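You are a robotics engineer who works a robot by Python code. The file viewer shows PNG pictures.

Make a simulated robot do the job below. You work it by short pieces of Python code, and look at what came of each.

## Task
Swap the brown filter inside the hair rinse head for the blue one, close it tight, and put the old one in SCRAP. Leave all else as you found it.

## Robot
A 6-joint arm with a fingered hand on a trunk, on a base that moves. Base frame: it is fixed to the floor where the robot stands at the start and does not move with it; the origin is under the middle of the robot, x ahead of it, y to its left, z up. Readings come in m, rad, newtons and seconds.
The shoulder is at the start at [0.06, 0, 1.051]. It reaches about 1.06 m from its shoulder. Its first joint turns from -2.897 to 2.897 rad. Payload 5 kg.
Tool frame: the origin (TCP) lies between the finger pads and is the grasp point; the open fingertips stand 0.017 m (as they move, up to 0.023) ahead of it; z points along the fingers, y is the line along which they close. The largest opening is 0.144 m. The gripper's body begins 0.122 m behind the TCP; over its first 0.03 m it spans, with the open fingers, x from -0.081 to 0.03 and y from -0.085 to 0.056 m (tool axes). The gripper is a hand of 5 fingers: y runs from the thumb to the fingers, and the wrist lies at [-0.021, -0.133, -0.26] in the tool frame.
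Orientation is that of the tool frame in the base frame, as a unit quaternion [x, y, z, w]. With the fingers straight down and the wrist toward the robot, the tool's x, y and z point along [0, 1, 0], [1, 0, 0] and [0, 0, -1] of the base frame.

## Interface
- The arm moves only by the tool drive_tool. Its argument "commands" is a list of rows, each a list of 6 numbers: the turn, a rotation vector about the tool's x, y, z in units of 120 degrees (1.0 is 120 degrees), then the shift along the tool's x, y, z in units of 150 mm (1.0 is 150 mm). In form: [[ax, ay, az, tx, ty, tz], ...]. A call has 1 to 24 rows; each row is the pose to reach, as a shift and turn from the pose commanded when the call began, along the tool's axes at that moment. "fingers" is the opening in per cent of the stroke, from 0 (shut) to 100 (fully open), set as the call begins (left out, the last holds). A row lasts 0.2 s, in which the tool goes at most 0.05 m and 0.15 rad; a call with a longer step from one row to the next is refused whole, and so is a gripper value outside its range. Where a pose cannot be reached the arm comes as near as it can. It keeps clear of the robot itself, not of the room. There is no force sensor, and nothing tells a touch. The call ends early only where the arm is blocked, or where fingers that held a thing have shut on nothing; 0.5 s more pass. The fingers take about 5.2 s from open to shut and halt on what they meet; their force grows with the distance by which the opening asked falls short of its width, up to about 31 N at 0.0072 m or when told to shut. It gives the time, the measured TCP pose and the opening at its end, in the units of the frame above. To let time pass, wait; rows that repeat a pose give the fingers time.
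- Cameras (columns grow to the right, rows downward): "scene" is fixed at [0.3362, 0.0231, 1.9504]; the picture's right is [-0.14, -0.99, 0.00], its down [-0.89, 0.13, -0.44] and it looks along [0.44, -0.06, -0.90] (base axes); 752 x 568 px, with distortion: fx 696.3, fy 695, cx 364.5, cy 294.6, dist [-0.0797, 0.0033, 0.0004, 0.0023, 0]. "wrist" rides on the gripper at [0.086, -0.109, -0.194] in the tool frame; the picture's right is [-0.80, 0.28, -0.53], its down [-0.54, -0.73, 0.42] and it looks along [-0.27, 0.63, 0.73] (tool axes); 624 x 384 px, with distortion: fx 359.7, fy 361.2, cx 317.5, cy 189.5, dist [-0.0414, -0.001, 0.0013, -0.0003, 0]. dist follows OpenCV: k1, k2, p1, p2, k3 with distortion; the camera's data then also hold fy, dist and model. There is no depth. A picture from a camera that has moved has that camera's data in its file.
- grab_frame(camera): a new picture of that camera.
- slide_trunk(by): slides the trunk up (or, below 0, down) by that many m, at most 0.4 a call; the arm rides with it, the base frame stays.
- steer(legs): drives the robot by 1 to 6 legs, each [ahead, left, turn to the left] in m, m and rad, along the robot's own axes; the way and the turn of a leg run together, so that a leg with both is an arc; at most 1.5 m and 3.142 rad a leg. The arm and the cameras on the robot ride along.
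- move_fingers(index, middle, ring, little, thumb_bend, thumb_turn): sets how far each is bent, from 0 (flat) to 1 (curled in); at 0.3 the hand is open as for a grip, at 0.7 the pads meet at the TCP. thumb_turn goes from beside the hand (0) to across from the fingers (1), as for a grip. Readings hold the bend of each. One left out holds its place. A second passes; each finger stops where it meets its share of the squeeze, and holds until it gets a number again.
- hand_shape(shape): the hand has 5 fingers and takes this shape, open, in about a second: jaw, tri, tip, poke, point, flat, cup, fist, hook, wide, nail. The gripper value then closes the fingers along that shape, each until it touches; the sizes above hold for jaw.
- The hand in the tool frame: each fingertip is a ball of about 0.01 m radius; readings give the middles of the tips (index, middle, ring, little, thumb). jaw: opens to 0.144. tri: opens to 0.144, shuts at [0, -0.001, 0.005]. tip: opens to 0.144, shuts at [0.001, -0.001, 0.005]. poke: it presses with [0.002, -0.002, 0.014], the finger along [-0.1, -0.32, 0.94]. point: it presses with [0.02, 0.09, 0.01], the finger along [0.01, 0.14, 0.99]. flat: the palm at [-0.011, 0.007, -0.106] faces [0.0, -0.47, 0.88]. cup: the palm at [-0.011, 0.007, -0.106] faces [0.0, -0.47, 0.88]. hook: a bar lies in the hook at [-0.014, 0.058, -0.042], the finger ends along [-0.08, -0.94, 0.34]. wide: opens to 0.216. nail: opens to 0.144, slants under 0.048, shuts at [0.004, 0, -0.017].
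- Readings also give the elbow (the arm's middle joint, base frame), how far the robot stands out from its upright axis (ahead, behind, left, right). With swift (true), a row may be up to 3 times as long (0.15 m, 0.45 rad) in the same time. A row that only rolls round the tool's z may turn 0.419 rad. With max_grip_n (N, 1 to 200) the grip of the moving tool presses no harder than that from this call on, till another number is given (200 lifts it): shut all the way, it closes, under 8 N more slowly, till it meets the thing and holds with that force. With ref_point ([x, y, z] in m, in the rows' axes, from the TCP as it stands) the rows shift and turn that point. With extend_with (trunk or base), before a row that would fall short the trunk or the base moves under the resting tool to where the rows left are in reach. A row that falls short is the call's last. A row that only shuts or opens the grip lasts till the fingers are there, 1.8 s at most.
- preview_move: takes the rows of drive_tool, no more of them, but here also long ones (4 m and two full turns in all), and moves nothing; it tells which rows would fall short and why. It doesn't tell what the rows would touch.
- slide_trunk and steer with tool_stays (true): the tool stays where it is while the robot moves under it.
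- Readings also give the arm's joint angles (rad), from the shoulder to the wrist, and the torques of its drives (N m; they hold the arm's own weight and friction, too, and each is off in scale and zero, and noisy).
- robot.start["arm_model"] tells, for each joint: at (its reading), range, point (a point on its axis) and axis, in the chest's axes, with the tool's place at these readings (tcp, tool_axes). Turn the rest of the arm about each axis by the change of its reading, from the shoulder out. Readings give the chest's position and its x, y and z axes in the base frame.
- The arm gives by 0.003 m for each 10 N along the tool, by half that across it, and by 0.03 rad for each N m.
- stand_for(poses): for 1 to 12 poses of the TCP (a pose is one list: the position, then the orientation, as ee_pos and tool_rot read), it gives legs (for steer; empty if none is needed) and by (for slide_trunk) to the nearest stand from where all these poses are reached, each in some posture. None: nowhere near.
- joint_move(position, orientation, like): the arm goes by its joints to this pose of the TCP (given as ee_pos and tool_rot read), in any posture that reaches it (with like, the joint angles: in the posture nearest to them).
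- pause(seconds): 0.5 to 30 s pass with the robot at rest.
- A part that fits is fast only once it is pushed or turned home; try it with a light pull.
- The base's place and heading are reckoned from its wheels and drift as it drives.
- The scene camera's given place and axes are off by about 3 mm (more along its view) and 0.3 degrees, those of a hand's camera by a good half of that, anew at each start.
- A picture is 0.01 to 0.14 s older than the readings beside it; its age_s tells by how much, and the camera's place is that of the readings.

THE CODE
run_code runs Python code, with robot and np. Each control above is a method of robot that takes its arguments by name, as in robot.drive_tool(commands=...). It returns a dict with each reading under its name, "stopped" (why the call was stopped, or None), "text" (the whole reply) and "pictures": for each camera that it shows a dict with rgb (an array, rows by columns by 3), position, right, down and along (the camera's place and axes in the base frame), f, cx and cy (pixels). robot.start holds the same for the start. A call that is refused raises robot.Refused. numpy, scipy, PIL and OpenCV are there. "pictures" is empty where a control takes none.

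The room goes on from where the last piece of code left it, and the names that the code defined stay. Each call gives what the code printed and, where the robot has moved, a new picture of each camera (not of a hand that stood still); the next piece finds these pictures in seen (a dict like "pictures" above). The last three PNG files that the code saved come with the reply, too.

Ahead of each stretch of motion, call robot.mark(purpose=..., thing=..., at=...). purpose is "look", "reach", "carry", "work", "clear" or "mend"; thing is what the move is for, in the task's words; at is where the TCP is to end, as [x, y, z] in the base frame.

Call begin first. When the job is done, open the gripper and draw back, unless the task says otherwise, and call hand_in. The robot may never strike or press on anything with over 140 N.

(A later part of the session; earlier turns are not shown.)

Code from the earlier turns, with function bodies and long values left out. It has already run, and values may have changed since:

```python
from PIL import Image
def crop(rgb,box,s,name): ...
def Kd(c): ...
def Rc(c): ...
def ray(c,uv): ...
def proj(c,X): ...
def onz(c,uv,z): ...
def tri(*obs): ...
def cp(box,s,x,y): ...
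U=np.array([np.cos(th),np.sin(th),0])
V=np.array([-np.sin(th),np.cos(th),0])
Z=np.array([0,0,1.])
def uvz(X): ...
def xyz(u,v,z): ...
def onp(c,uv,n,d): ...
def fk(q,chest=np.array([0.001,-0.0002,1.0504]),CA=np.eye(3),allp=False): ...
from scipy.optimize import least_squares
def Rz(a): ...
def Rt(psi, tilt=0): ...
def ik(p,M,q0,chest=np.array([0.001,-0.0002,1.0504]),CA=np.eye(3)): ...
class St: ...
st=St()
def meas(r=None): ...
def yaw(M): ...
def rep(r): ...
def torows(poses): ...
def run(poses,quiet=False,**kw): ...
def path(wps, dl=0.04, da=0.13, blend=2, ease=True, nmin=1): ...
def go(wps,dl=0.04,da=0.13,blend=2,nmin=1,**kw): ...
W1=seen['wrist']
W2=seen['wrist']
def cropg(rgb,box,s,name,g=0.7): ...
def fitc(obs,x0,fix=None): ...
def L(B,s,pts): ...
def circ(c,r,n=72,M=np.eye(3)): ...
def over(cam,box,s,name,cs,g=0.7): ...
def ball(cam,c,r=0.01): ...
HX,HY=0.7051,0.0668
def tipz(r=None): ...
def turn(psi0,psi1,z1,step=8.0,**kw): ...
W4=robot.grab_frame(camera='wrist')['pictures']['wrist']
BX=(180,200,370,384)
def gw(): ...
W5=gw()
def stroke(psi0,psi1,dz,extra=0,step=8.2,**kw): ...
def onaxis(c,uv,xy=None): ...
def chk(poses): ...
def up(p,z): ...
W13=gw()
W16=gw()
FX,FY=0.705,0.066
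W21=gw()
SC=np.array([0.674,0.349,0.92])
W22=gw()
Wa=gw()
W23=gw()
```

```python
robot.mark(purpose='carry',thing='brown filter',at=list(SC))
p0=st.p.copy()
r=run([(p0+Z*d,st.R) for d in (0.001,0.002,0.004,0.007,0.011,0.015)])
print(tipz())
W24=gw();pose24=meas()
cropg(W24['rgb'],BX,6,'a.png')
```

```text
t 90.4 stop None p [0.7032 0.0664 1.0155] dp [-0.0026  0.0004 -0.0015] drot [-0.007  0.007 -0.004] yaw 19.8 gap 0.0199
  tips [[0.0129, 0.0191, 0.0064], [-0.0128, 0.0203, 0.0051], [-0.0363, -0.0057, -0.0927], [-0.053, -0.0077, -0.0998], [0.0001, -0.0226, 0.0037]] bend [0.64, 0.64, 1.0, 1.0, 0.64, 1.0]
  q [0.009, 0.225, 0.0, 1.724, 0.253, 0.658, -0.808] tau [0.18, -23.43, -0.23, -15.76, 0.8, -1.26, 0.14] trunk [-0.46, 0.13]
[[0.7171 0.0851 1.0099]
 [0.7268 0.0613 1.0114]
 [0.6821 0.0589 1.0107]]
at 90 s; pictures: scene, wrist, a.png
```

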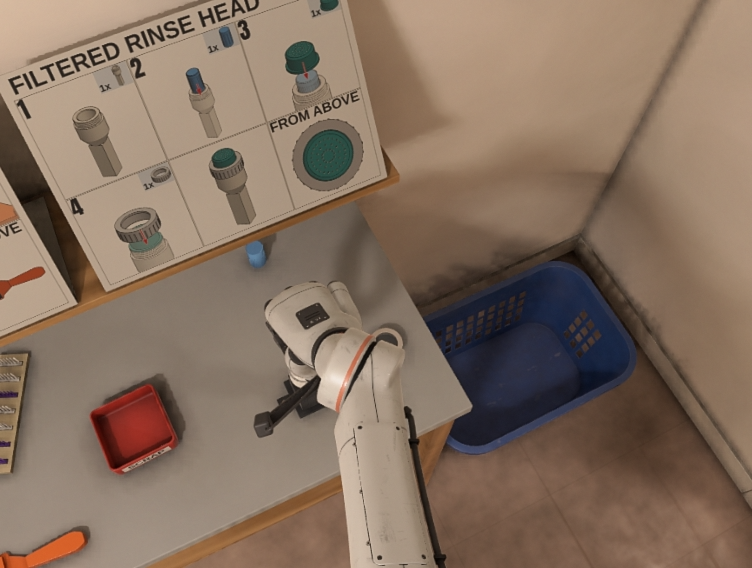

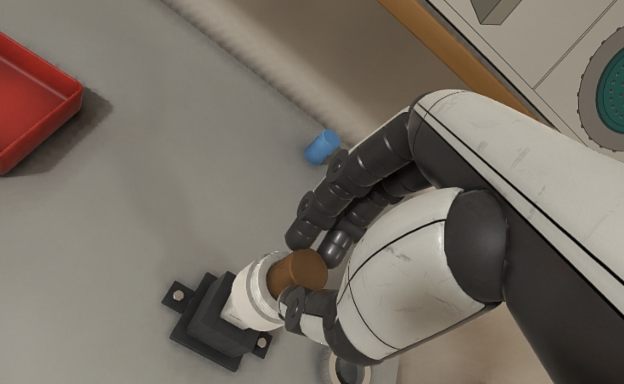

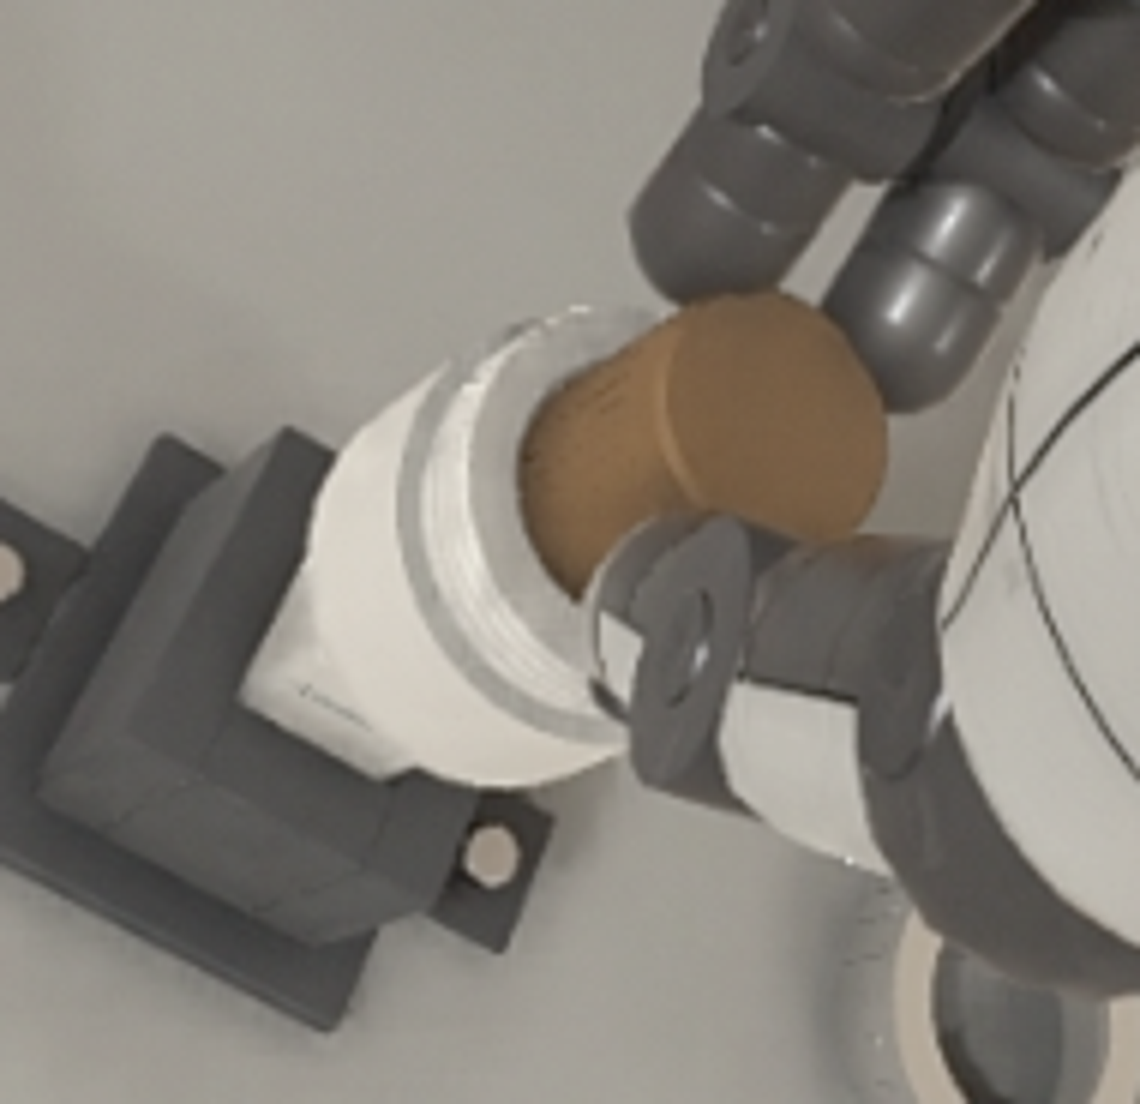

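```python
r=go([(up(st.p,1.068),st.R)],dl=0.009)
W25=gw();pose25=meas()
cropg(W25['rgb'],BX,6,'a.png');cropg(W5['rgb'],(285,60,395,170),8,'b.png');cropg(W16['rgb'],(0,0,130,170),6,'c.png')
```

```text
t 92.4 stop None p [0.7046 0.0647 1.0685] dp [-0.0012 -0.0013  0.0005] drot [-0.007  0.007 -0.004] yaw 19.8 gap 0.0199
  tips [[0.0129, 0.0191, 0.0064], [-0.0128, 0.0203, 0.0051], [-0.0363, -0.0057, -0.0927], [-0.053, -0.0077, -0.0998], [0.0001, -0.0226, 0.0037]] bend [0.64, 0.64, 1.0, 1.0, 0.64, 1.0]
  q [0.01, 0.192, 0.0, 1.637, 0.154, 0.789, -0.768] tau [0.57, -23.18, -0.18, -16.51, 0.81, -1.31, 0.13] trunk [-0.46, 0.13]
at 92 s; pictures: scene, wrist, a.png, b.png, c.png
```

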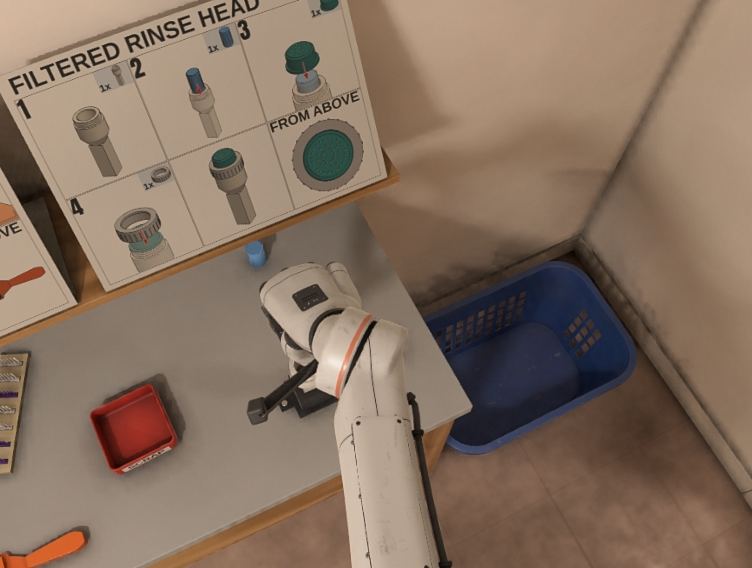

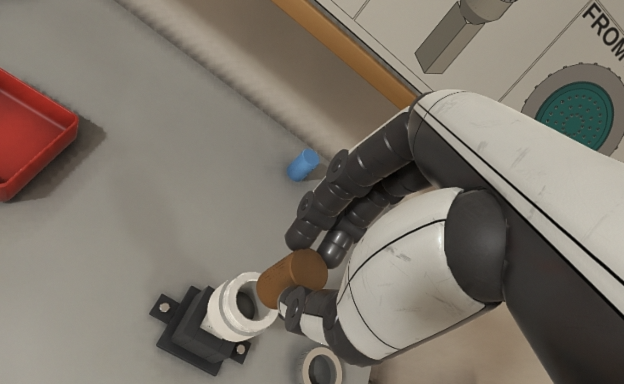

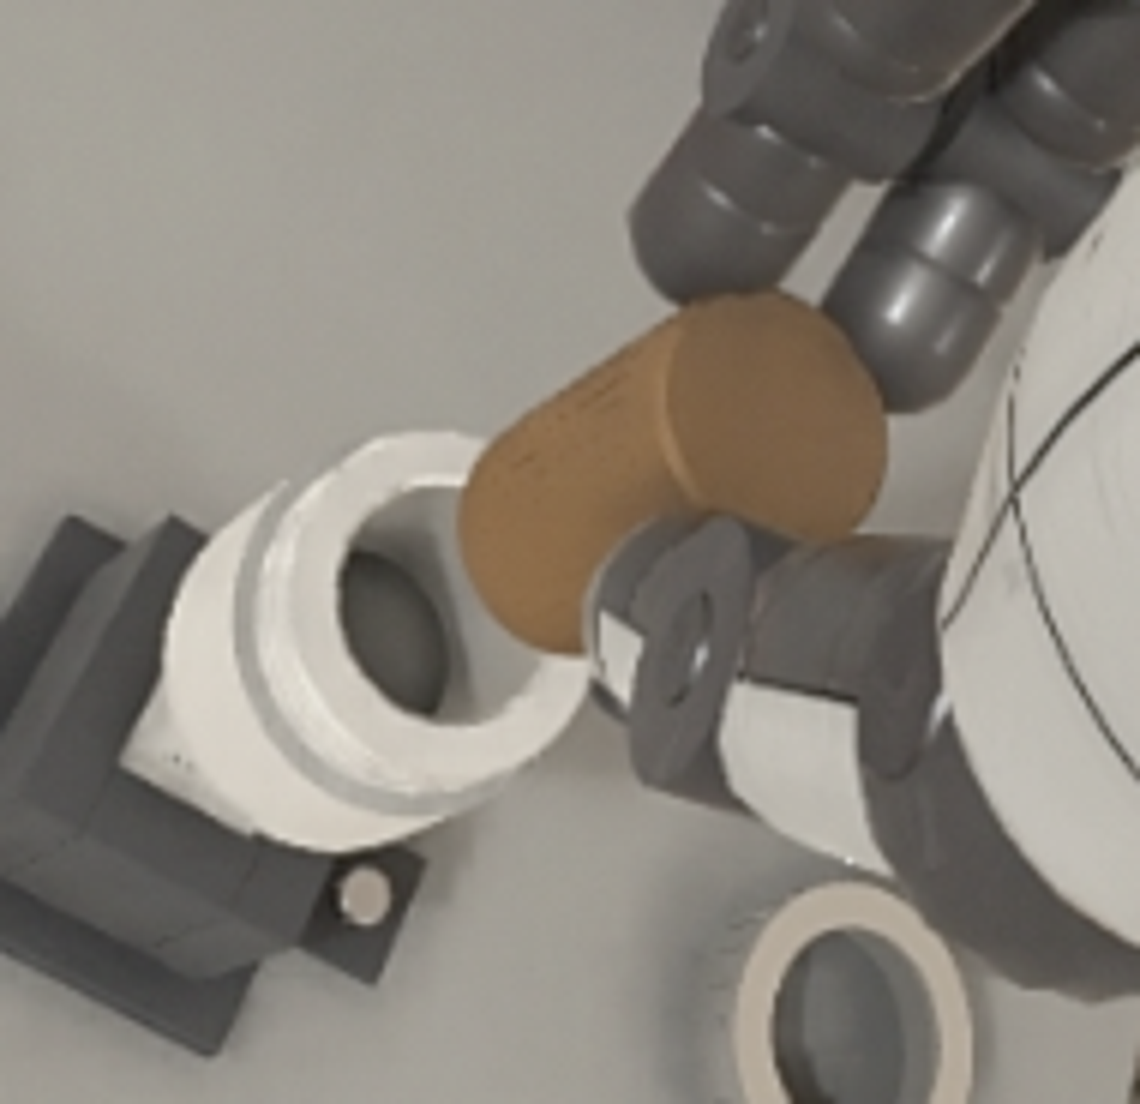

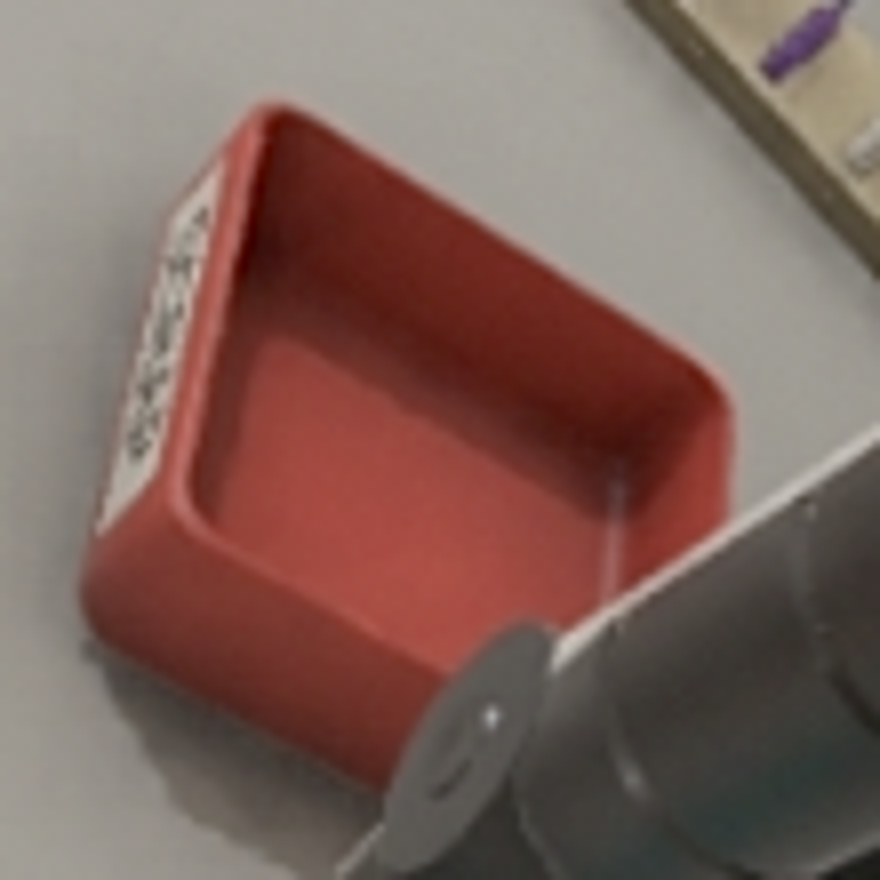

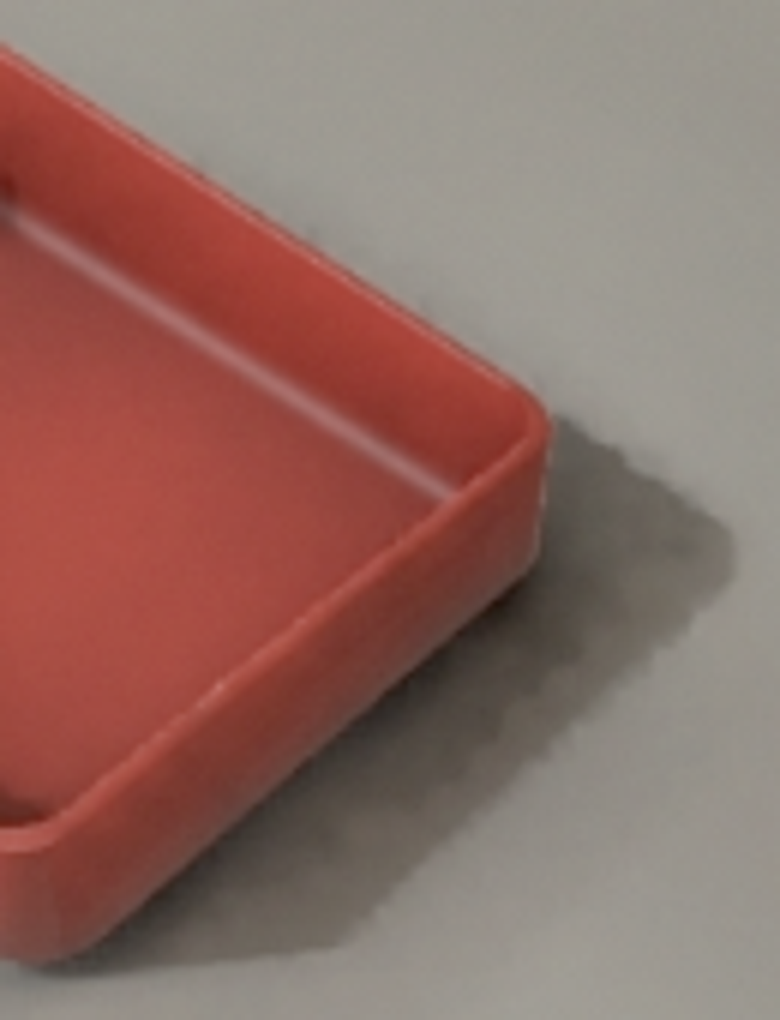

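```python
X,e=tri((W5,cp((285,60),8,190,520)),(W16,cp((0,0),6,30,838)));print(X,e)
cs=[onz(W5,cp((285,60),8,*p),X[2]) for p in [(272,105),(722,395),(190,520)]]+[onz(W16,cp((0,0),6,540,415),X[2])];print(np.array(cs),np.mean(cs,0))
bore25=(W25,L(BX,6,[(430,486),(380,503),(348,545),(336,595),(348,655),(385,703),(445,728),(500,715),(535,675)]))
print('bore',fitc([bore25],[HX,HY,.985,.02],{2:.985}))
top=(W25,L(BX,6,[(760,290),(700,305),(668,345),(658,400),(670,460),(700,505),(860,520),(886,450),(875,380),(825,315)]))
bot=(W25,L(BX,6,[(478,462),(460,505),(460,550),(480,600),(520,640),(570,657)]))
print('top',fitc([top],[HX,HY,1.065,.015],{3:.015}),fitc([top],[HX,HY,1.065,.015],{2:1.065}))
print('bot',fitc([bot],[HX,HY,1.015,.015],{3:.015}),fitc([bot],[HX,HY,1.015,.015],{2:1.015}))
```

```text
[0.6459 0.2921 0.88  ] [0.0014, 0.0014]
[[0.6069 0.3877 0.88  ]
 [0.705  0.423  0.88  ]
 [0.6447 0.291  0.88  ]
 [0.7439 0.3308 0.88  ]] [0.6751 0.3581 0.88  ]
bore (array([0.7046, 0.0646, 0.985 , 0.0161]), 0.00016)
top (array([0.7083, 0.0634, 1.064 , 0.015 ]), 0.00016) (array([0.7075, 0.0636, 1.065 , 0.0149]), 0.00016)
bot (array([0.7086, 0.0633, 1.013 , 0.015 ]), 5e-05) (array([0.7074, 0.0637, 1.015 , 0.0149]), 5e-05)
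at 92 s; pictures: none, as the robot has not moved
```

```python
SC=np.array([0.673,0.355,0.9085])
robot.mark(purpose='carry',thing='brown filter',at=list(SC))
R0=st.R.copy()
ps=path([(np.array([0.69,0.2,1.05]),R0),(up(SC,0.975),R0),(up(SC,0.93),R0,0.025),(SC,R0,0.009)],dl=0.035)
if chk(ps): r=run(ps)
W26=gw();pose26=meas()
cropg(W26['rgb'],BX,6,'a.png')
```

```text
ik err 0.0 max dq 0.11 q [-0.53  0.46  0.    1.68 -0.47  0.38  0.4 ]
t 96.1 stop None p [0.6737 0.356  0.9077] dp [ 0.0007  0.001  -0.0008] drot [0.001 0.001 0.004] yaw 20.2 gap 0.0185
  tips [[0.0129, 0.0191, 0.0064], [-0.0121, 0.0199, 0.0057], [-0.0363, -0.0057, -0.0927], [-0.053, -0.0077, -0.0998], [0.0001, -0.0226, 0.0037]] bend [0.64, 0.65, 1.0, 1.0, 0.64, 1.0]
  q [-0.532, 0.459, 0.0, 1.684, -0.464, 0.375, 0.396] tau [-0.01, -27.98, -0.38, -14.37, -0.51, -1.91, 0.12] trunk [-0.46, 0.13]
at 96 s; pictures: scene, wrist, a.png
```

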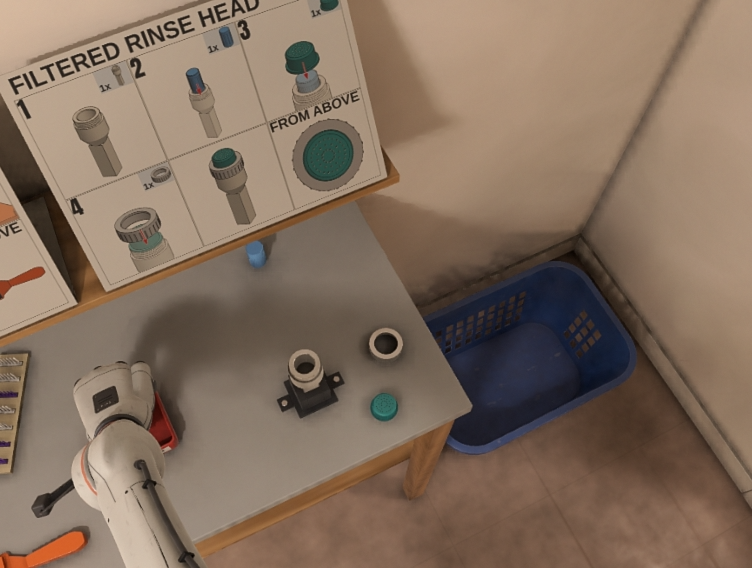

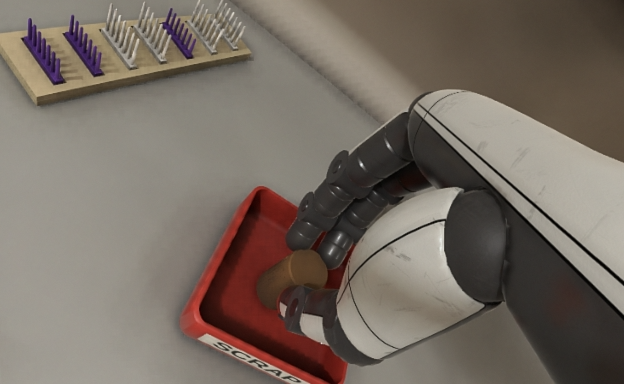

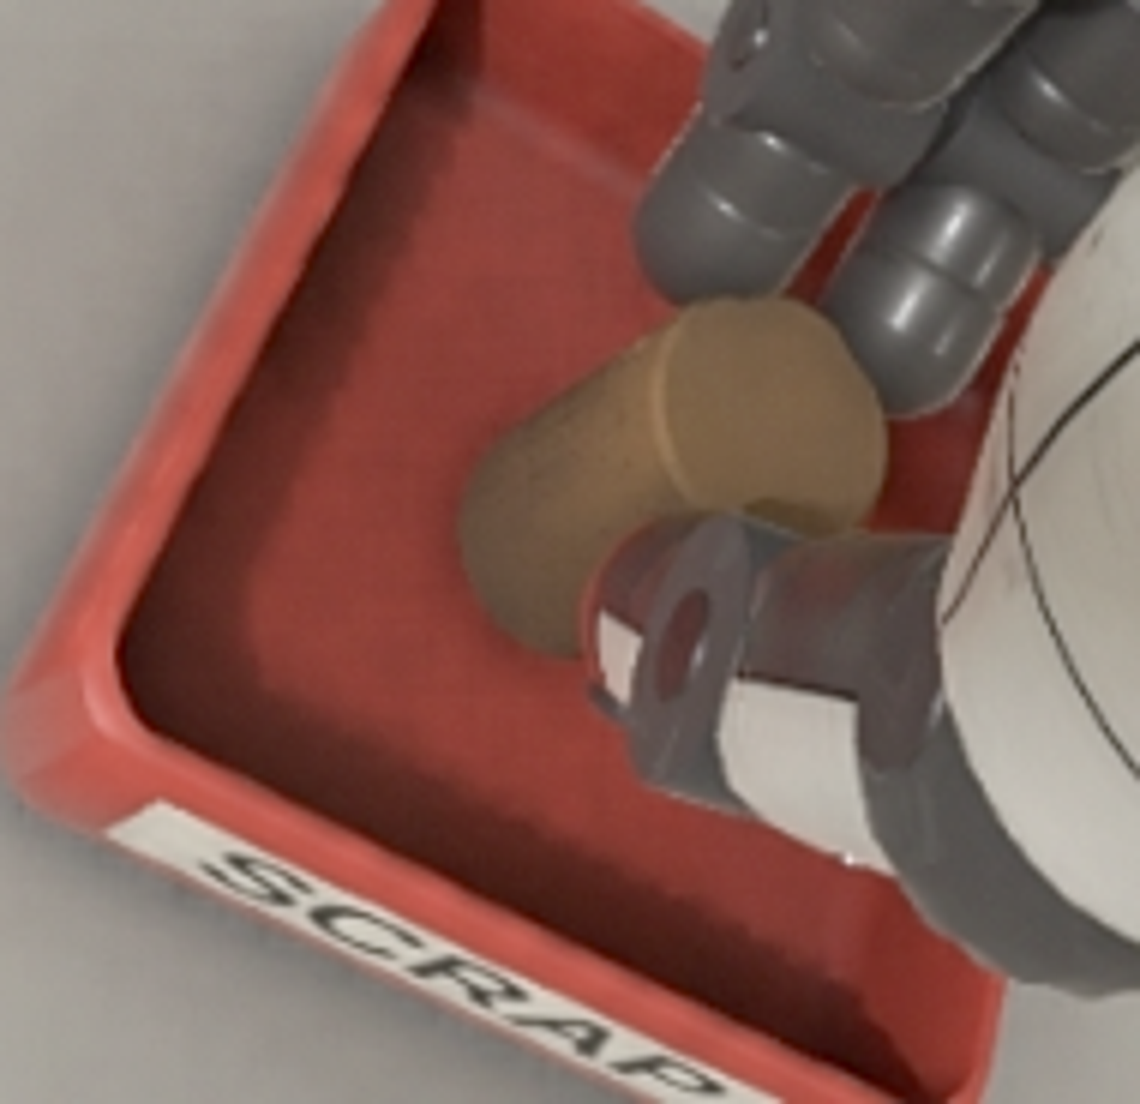

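```python
S26=seen['scene']
robot.mark(purpose='clear',thing='brown filter',at=list(SC))
r=run([(st.p,st.R)],fingers=38)
def mosaic(items,s,name,g=0.7):
    ims=[Image.fromarray((255*(c['rgb']/255.)**g).astype(np.uint8)).crop(b) for c,b in items]
    ims=[i.resize((i.width*s,i.height*s),Image.BICUBIC) for i in ims]
    o=Image.new('RGB',(sum(i.width for i in ims),max(i.height for i in ims)));x=0
    for i in ims:o.paste(i,(x,0));x+=i.width
    o.save(name)
mosaic([(W4,(105,20,160,90)),(W13,(410,55,465,125)),(W21,(305,105,360,175))],8,'a.png')
cropg(W16['rgb'],(410,0,624,170),6,'b.png');cropg(W5['rgb'],(500,0,624,170),6,'c.png')
```

```text
t 97.7 stop None p [0.6722 0.3561 0.9078] dp [-0.0008  0.0011 -0.0007] drot [0.001 0.001 0.004] yaw 20.2 gap 0.0533
  tips [[0.0113, 0.0377, 0.0057], [-0.0121, 0.0374, 0.0047], [-0.0343, -0.01, -0.079], [-0.0509, -0.0119, -0.0878], [0.0001, -0.0387, 0.0049]] bend [0.54, 0.55, 0.95, 0.96, 0.55, 1.0]
  q [-0.532, 0.457, 0.0, 1.686, -0.466, 0.374, 0.4] tau [0.49, -27.29, -0.3, -14.86, -0.44, -1.84, 0.07] trunk [-0.46, 0.13]
at 98 s; pictures: scene, wrist, a.png, b.png, c.png
```

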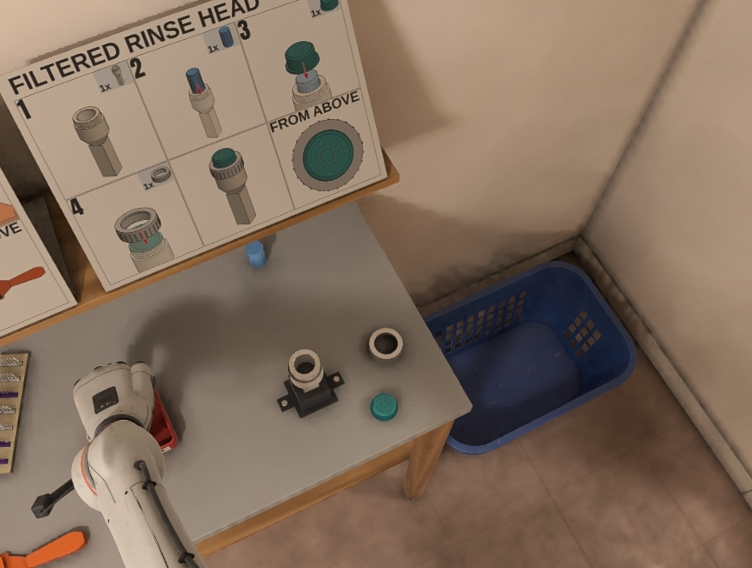

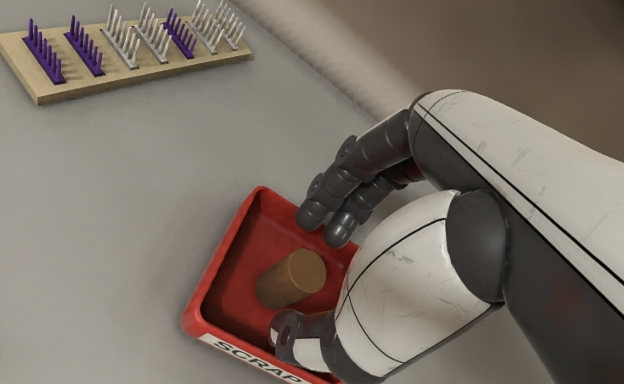

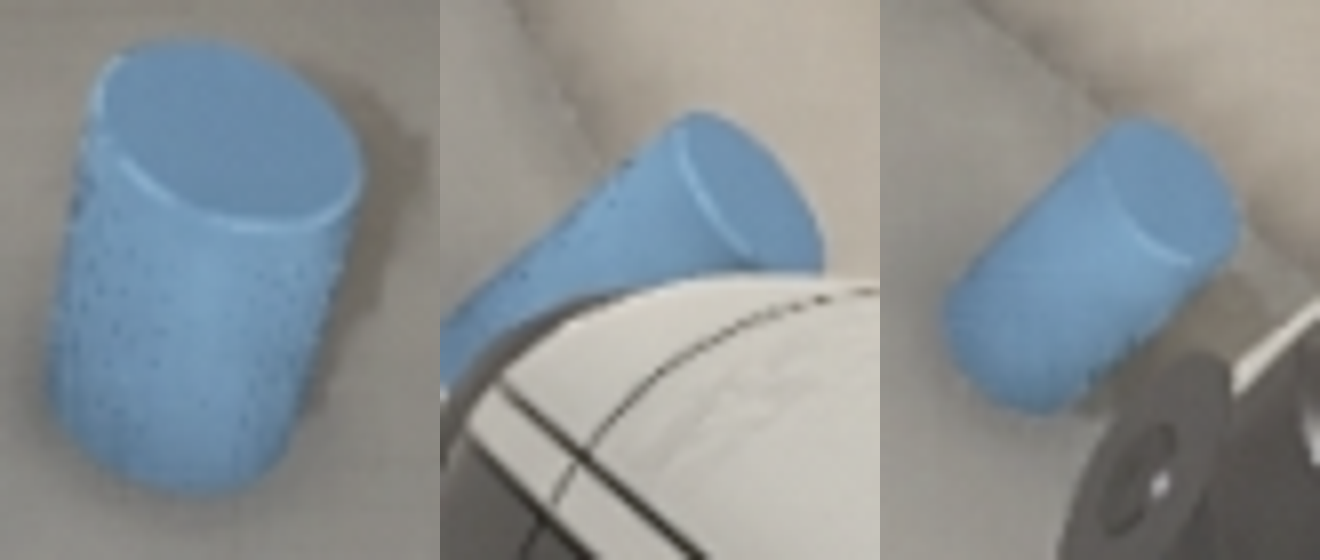

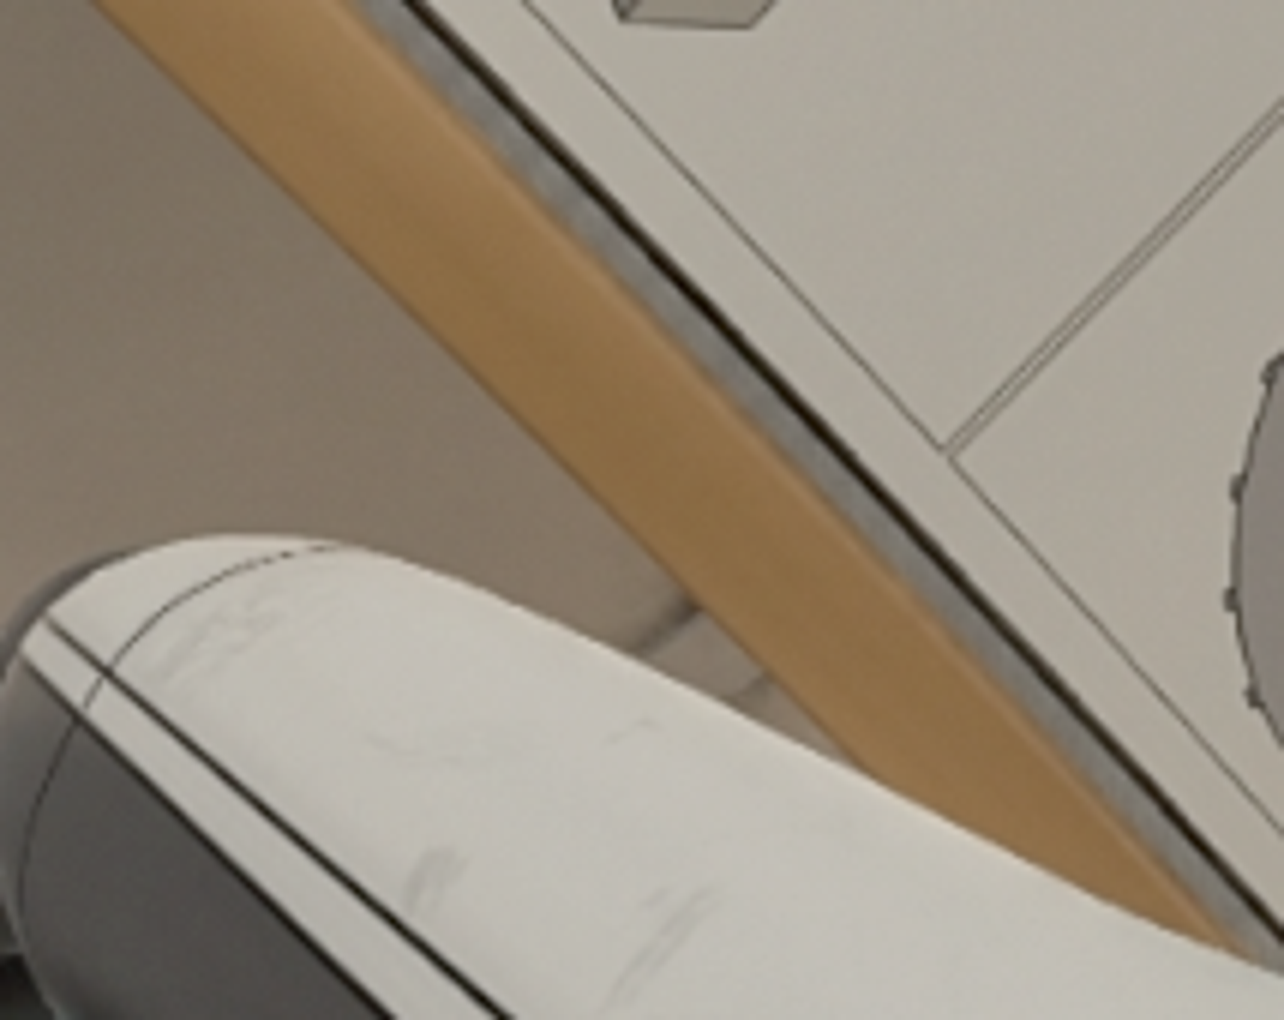

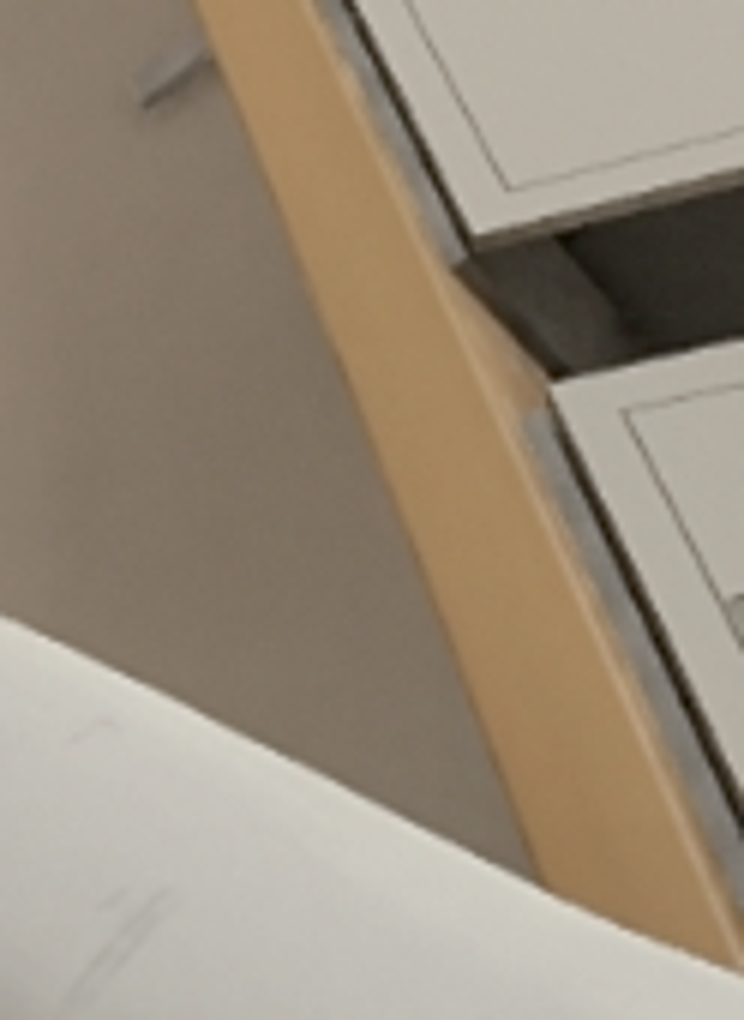

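```python
BT,e=tri((W1,cp((60,40),10,370,277)),(W4,cp((105,20),8,229,135)),(W13,cp((410,55),8,750-440,197)),(W21,cp((305,105),8,1171-880,191)));print(BT,uvz(BT),e)
low=[(W16,cp((410,0),6,92,0)),(W16,cp((410,0),6,860,765)),(W5,cp((500,0),6,190,0)),(W5,cp((500,0),6,540,880)),(W1,cp((300,0),10,585,320)),(W1,cp((300,0),10,0,222)),(W25,(271,0)),(W25,(400,109)),(W2,(0,175)),(W2,(112,0))]
def f(x):
    a=xyz(x[0],0,x[1]);d=V+x[2]*U;o=[]
    for c,uv in low:
        p,v=ray(c,uv);n=np.cross(d,v);o.append((p-a)@n/np.linalg.norm(n))
    return o
s=least_squares(f,[.84,1.11,0]);print(s.x,s.fun)
print('bracket',uvz(onp(W16,cp((410,0),6,690,650),U,1.04)),uvz(onp(W5,cp((500,0),6,140,95),U,1.04)))
S3=None
# outline of the hand, from the scene picture at hand
p,M=meas()
q=np.array(st.r['joint angles']);_,_,pts=fk(q,np.array(st.r['chest position']),allp=True)
print([(M.T@(x-p)).round(3) for x in pts])
Sx=seen['scene']
over(Sx,(10,340,220,568),5,'a.png',[ball(Sx,pts[5],0.05),ball(Sx,pts[6],0.035),ball(Sx,p+M@np.array([0.086,-0.109,-0.194]),0.02),ball(Sx,pts[5],0.003)],1)
```

```text
[0.9664 0.1347 0.8992] [ 0.9613 -0.1671  0.8992] [0.0015, 0.0008, 0.0002, 0.001]
[0.8435 1.1139 0.0022] [-0.0012 -0.0014  0.002   0.0008  0.001   0.001  -0.0008 -0.001  -0.0001 -0.0004]
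bracket [ 1.04   -0.3358  1.0473] [1.04   0.5443 1.0307]
[array([-0.122, -0.696, -0.01 ]), array([-0.122, -0.687, -0.181]), array([-0.113, -0.636, -0.274]), array([-0.087, -0.483, -0.471]), array([-0.064, -0.356, -0.425]), array([-0.022, -0.133, -0.262]), array([-0.022, -0.091, -0.206])]
at 98 s; pictures: a.png
```

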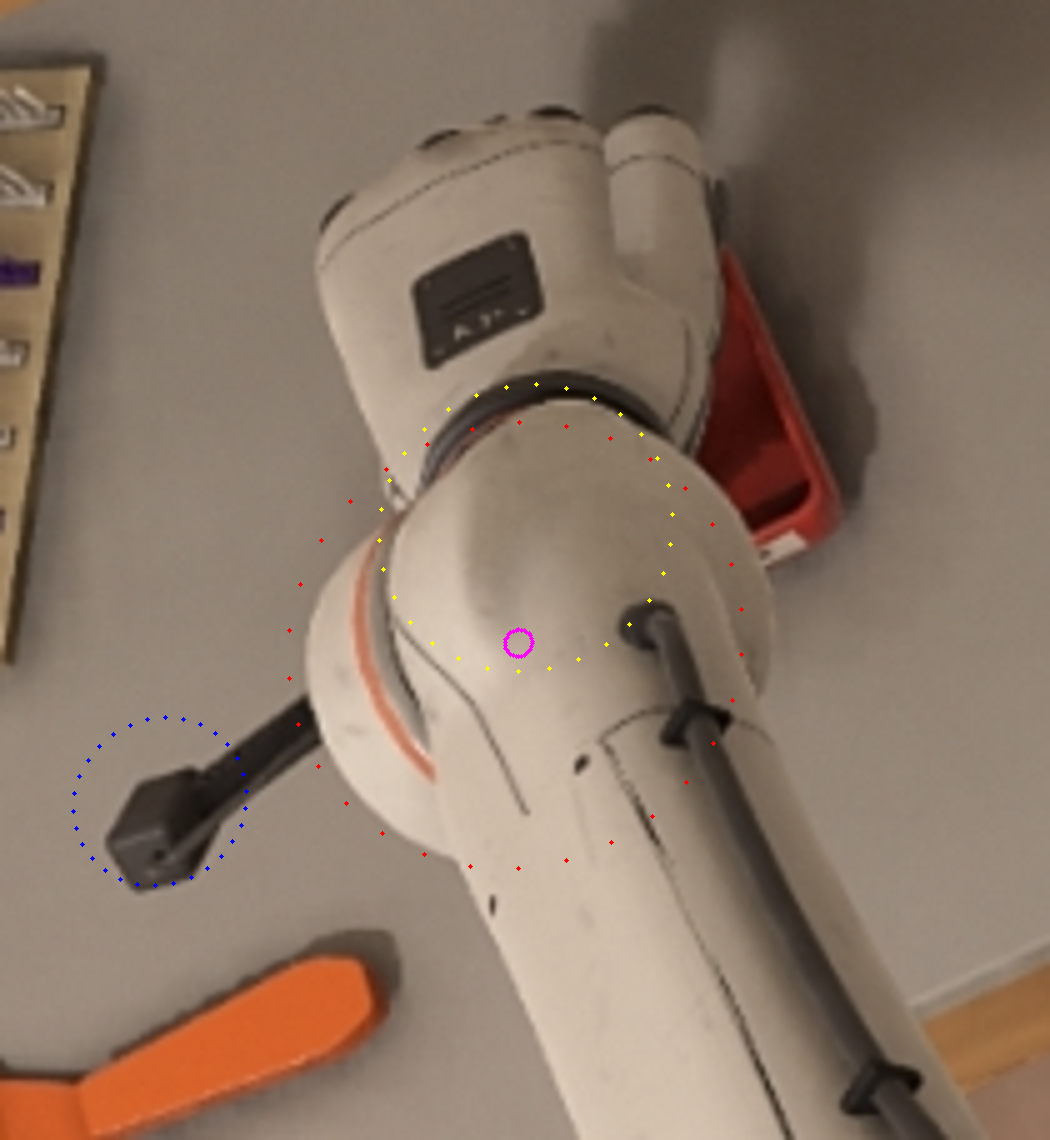

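```python
def clear(poses,show=False):
    q=np.array(st.r['joint angles']);ch=np.array(st.r['chest position']);out=[]
    for p,M in poses:
        q2,e=ik(p,M,q,ch);dq=np.abs(q2-q).max();q=q2;pts=fk(q,ch,allp=True)[2]
        S=[(pts[5],0.062)]+[(pts[5]+(pts[6]-pts[5])*t,0.04) for t in (.5,.75,1,1.25,1.5)]+[(pts[5]+(pts[4]-pts[5])*t,0.055) for t in (.2,.4,.7,1)]
        S+=[(p+M@np.array(x),rr) for x,rr in (([0.086,-0.109,-0.194],.025),([-.02,.056,-.122],.003),([-.02,-.02,-.184],.003),([0,-.06,-.12],.035),([0,-.055,-.06],.02),([-.06,-.03,-.12],.03),([-.06,0.02,-.06],.03))]
        ds=min(np.hypot(max(0.8435-c@U,0),max(1.114-c[2],c[2]-1.16,0))-rr for c,rr in S)
        dh=min(np.hypot(max(np.hypot(c[0]-HX,c[1]-HY)-.028,0),max(c[2]-.985,0))-rr for c,rr in S)
        out.append((ds,dh,e,dq))
        if show: print(uvz(p).round(3),np.round(out[-1],3),q.round(2))
    out=np.array(out);print('shelf',out[:,0].min().round(3),'head',out[:,1].min().round(3),'ik',out[:,2].max().round(4),'dq',out[:,3].max().round(2));return out
PB=18
ps=path([(up(SC,0.945),st.R,0.018),(xyz(0.89,-0.02,0.935),Rt(PB,21)),(xyz(0.957,-0.115,0.912),Rt(PB,23),0.025)],dl=0.035)
o=clear(ps+[(xyz(0.9613,-0.167,0.8945),Rt(PB,18))],True)
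```

```text
[0.749 0.132 0.913] [0.085 0.172 0.    0.013] [-0.53  0.45  0.    1.68 -0.46  0.39  0.39]
[0.749 0.132 0.926] [0.074 0.175 0.    0.034] [-0.53  0.44  0.    1.67 -0.45  0.42  0.36]
[0.755 0.126 0.939] [0.061 0.173 0.    0.034] [-0.52  0.43  0.    1.66 -0.43  0.43  0.32]
[0.771 0.109 0.943] [0.049 0.161 0.    0.043] [-0.49  0.44  0.    1.64 -0.41  0.38  0.3 ]
[0.794 0.084 0.942] [0.042 0.141 0.    0.079] [-0.44  0.47  0.    1.63 -0.38  0.3   0.29]
[0.817 0.059 0.94 ] [0.04  0.124 0.    0.078] [-0.4   0.5   0.    1.6  -0.33  0.23  0.25]
[0.84  0.034 0.939] [0.04  0.11  0.    0.098] [-0.36  0.54  0.    1.57 -0.23  0.15  0.17]
[0.863 0.009 0.937] [0.041 0.102 0.    0.26 ] [-0.32  0.59  0.    1.53  0.03  0.08 -0.08]
[ 0.885 -0.015  0.935] [0.04  0.099 0.    0.775] [-0.28  0.63  0.    1.48  0.81  0.05 -0.85]
[ 0.902 -0.037  0.931] [0.03  0.087 0.    0.49 ] [-0.24  0.68  0.    1.43  1.27  0.07 -1.34]
[ 0.916 -0.056  0.926] [0.025 0.079 0.    0.062] [-0.22  0.73  0.    1.37  1.25  0.1  -1.36]
[ 0.929 -0.076  0.921] [0.027 0.068 0.    0.068] [-0.19  0.78  0.    1.3   1.2   0.13 -1.33]
[ 0.943 -0.095  0.917] [0.03  0.06  0.    0.075] [-0.16  0.83  0.    1.22  1.14  0.17 -1.3 ]
[ 0.953 -0.11   0.913] [0.029 0.055 0.    0.059] [-0.14  0.87  0.    1.16  1.09  0.19 -1.26]
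[ 0.957 -0.115  0.912] [0.028 0.054 0.    0.024] [-0.13  0.89  0.    1.14  1.07  0.2  -1.25]
[ 0.961 -0.167  0.894] [0.022 0.062 0.    0.502] [-0.07  1.    0.    0.93  0.57  0.38 -0.87]
shelf 0.022 head 0.054 ik 0.0 dq 0.77
at 98 s; pictures: none, as the robot has not moved
```

```python
ps=path([(up(SC,0.945),Rt(23,3.2),0.018),(xyz(0.82,0.04,0.942),Rt(31,11)),(xyz(0.89,-0.04,0.93),Rt(29,19)),(xyz(0.955,-0.12,0.91),Rt(22,22),0.025)],dl=0.035)
o=clear(ps+[(xyz(0.9613,-0.167,0.8945),Rt(PB,18))],True)
```

```text
[0.749 0.132 0.913] [0.085 0.171 0.    0.03 ] [-0.53  0.45  0.    1.68 -0.45  0.38  0.37]
[0.749 0.132 0.926] [0.074 0.174 0.    0.085] [-0.53  0.44  0.    1.67 -0.39  0.41  0.28]
[0.754 0.126 0.939] [0.061 0.172 0.    0.132] [-0.51  0.43  0.    1.66 -0.29  0.41  0.15]
[0.768 0.108 0.944] [0.049 0.157 0.    0.196] [-0.46  0.44  0.    1.64 -0.13  0.38 -0.04]
[0.789 0.081 0.943] [0.041 0.136 0.    0.3  ] [-0.4   0.47  0.    1.61  0.12  0.34 -0.34]
[0.809 0.054 0.942] [0.039 0.119 0.    0.334] [-0.34  0.51  0.    1.57  0.41  0.33 -0.68]
[0.831 0.028 0.94 ] [0.04  0.106 0.    0.267] [-0.28  0.55  0.    1.53  0.64  0.33 -0.94]
[0.853 0.002 0.936] [0.042 0.099 0.    0.205] [-0.24  0.6   0.    1.48  0.83  0.33 -1.15]
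[ 0.875 -0.023  0.933] [0.036 0.086 0.    0.177] [-0.2   0.66  0.    1.43  0.99  0.33 -1.33]
[ 0.894 -0.045  0.928] [0.027 0.077 0.    0.093] [-0.17  0.71  0.    1.37  1.08  0.33 -1.42]
[ 0.91  -0.065  0.924] [0.023 0.072 0.    0.06 ] [-0.15  0.76  0.    1.31  1.1   0.33 -1.43]
[ 0.925 -0.083  0.919] [0.027 0.069 0.    0.063] [-0.14  0.8   0.    1.24  1.08  0.32 -1.4 ]
[ 0.94  -0.102  0.915] [0.028 0.062 0.    0.07 ] [-0.12  0.85  0.    1.17  1.06  0.31 -1.36]
[ 0.951 -0.115  0.911] [0.027 0.057 0.    0.055] [-0.11  0.89  0.    1.12  1.03  0.31 -1.32]
[ 0.955 -0.12   0.91 ] [0.026 0.056 0.    0.022] [-0.11  0.91  0.    1.1   1.01  0.31 -1.3 ]
[ 0.961 -0.167  0.894] [0.022 0.062 0.    0.449] [-0.07  1.    0.    0.93  0.57  0.38 -0.87]
shelf 0.022 head 0.056 ik 0.0 dq 0.45
at 98 s; pictures: none, as the robot has not moved
```

```python
robot.mark(purpose='reach',thing='blue filter',at=list(xyz(0.9613,-0.167,0.8945)))
r=run(ps,fingers=42)
W27=gw();pose27=meas()
cropg(W27['rgb'],(230,180,400,384),5,'a.png')
```

```text
t 101.2 stop None p [0.9421 0.1779 0.9093] dp [-0.0039  0.0002 -0.0007] drot [-0.002  0.006 -0.001] yaw 21.9 gap 0.0587
  tips [[0.0123, 0.0409, 0.006], [-0.012, 0.0397, 0.0061], [-0.0361, -0.0094, -0.0793], [-0.0509, -0.0119, -0.0878], [0.0001, -0.042, 0.0047]] bend [0.53, 0.53, 0.95, 0.96, 0.54, 1.0]
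  q [-0.108, 0.892, 0.0, 1.117, 1.018, 0.307, -1.302] tau [-0.21, -36.09, -0.25, -15.85, 0.82, -0.61, 0.08] trunk [-0.46, 0.13]
at 101 s; pictures: scene, wrist, a.png
```

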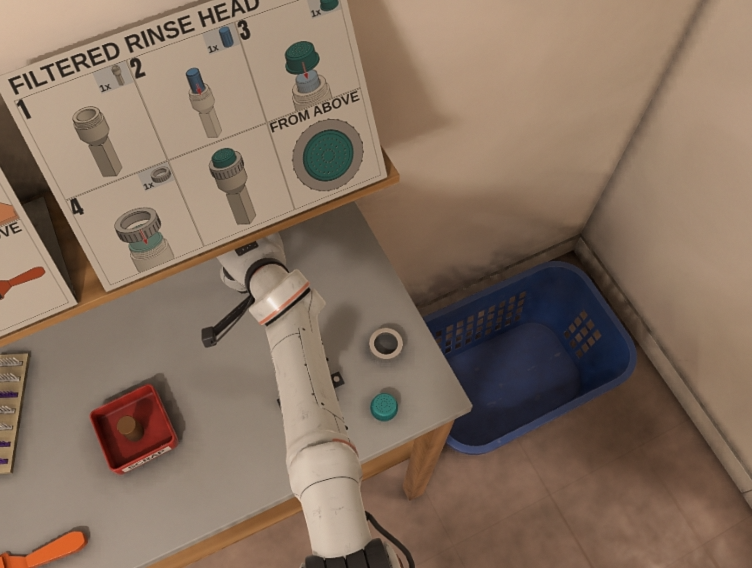

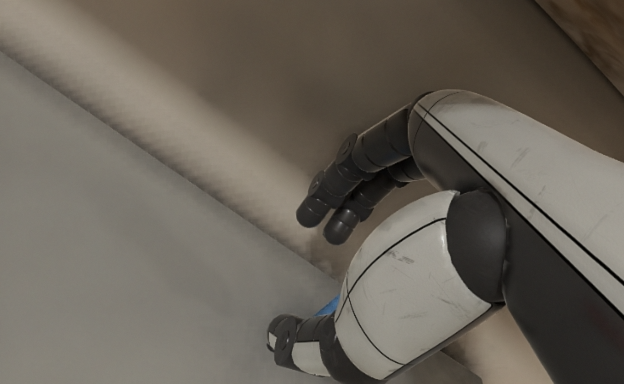

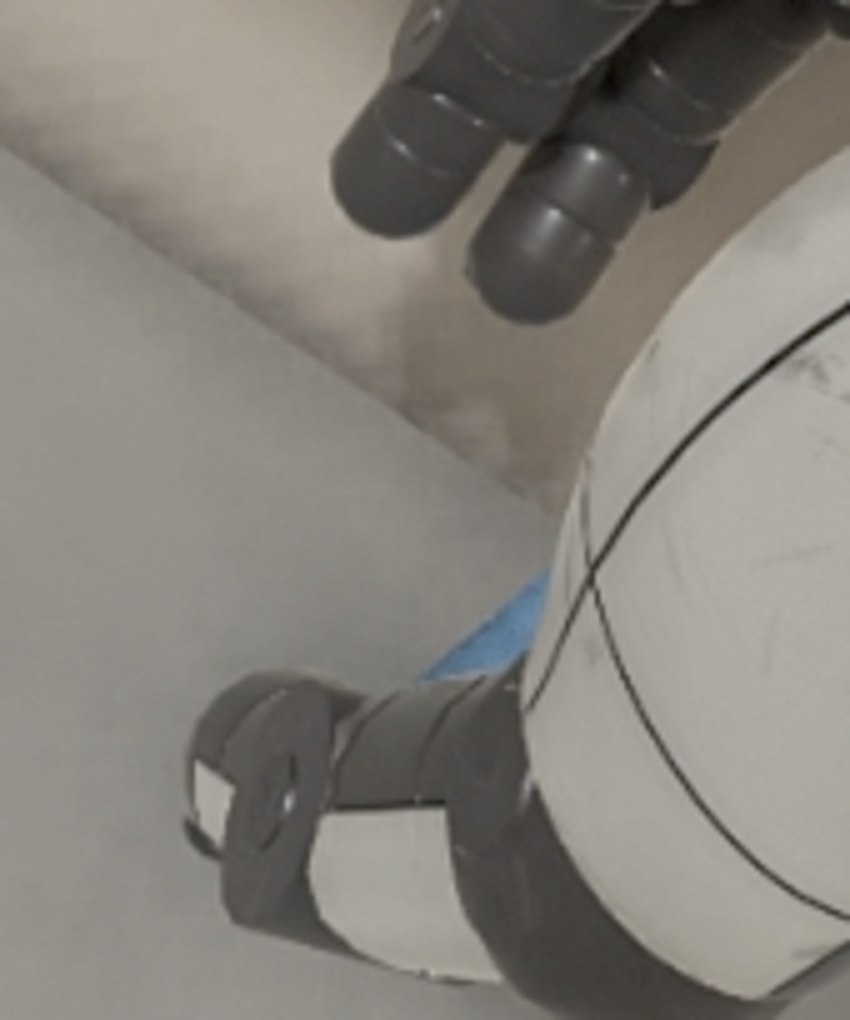

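```python
over(W27,(230,180,400,384),5,'b.png',[circ(up(BT,0.901),.015),circ(up(BT,0.876),.015),circ(up(BT,0.851),.015)])
BG=xyz(0.9595,-0.1665,0.8935)
ps=path([(BG,Rt(20,18))],dl=0.014)
o=clear(ps)
r=run(ps)
W28=gw();pose28=meas()
over(W28,BX,6,'a.png',[circ(up(BT,0.901),.015,24),circ(up(BT,0.851),.015,24)])
```

```text
shelf 0.024 head 0.056 ik 0.0 dq 0.1
t 102.7 stop None p [0.9618 0.1338 0.8942] dp [-0.0027 -0.001   0.0007] drot [0.001 0.001 0.001] yaw 20.1 gap 0.0587
  tips [[0.0123, 0.0409, 0.006], [-0.012, 0.0397, 0.0061], [-0.0361, -0.0094, -0.0793], [-0.0509, -0.0119, -0.0878], [0.0001, -0.042, 0.0047]] bend [0.53, 0.53, 0.95, 0.96, 0.54, 1.0]
  q [-0.059, 0.988, 0.0, 0.951, 0.654, 0.403, -0.995] tau [1.17, -36.78, -0.25, -16.5, 0.85, -1.33, 0.13] trunk [-0.46, 0.13]
at 103 s; pictures: scene, wrist, b.png, a.png
```

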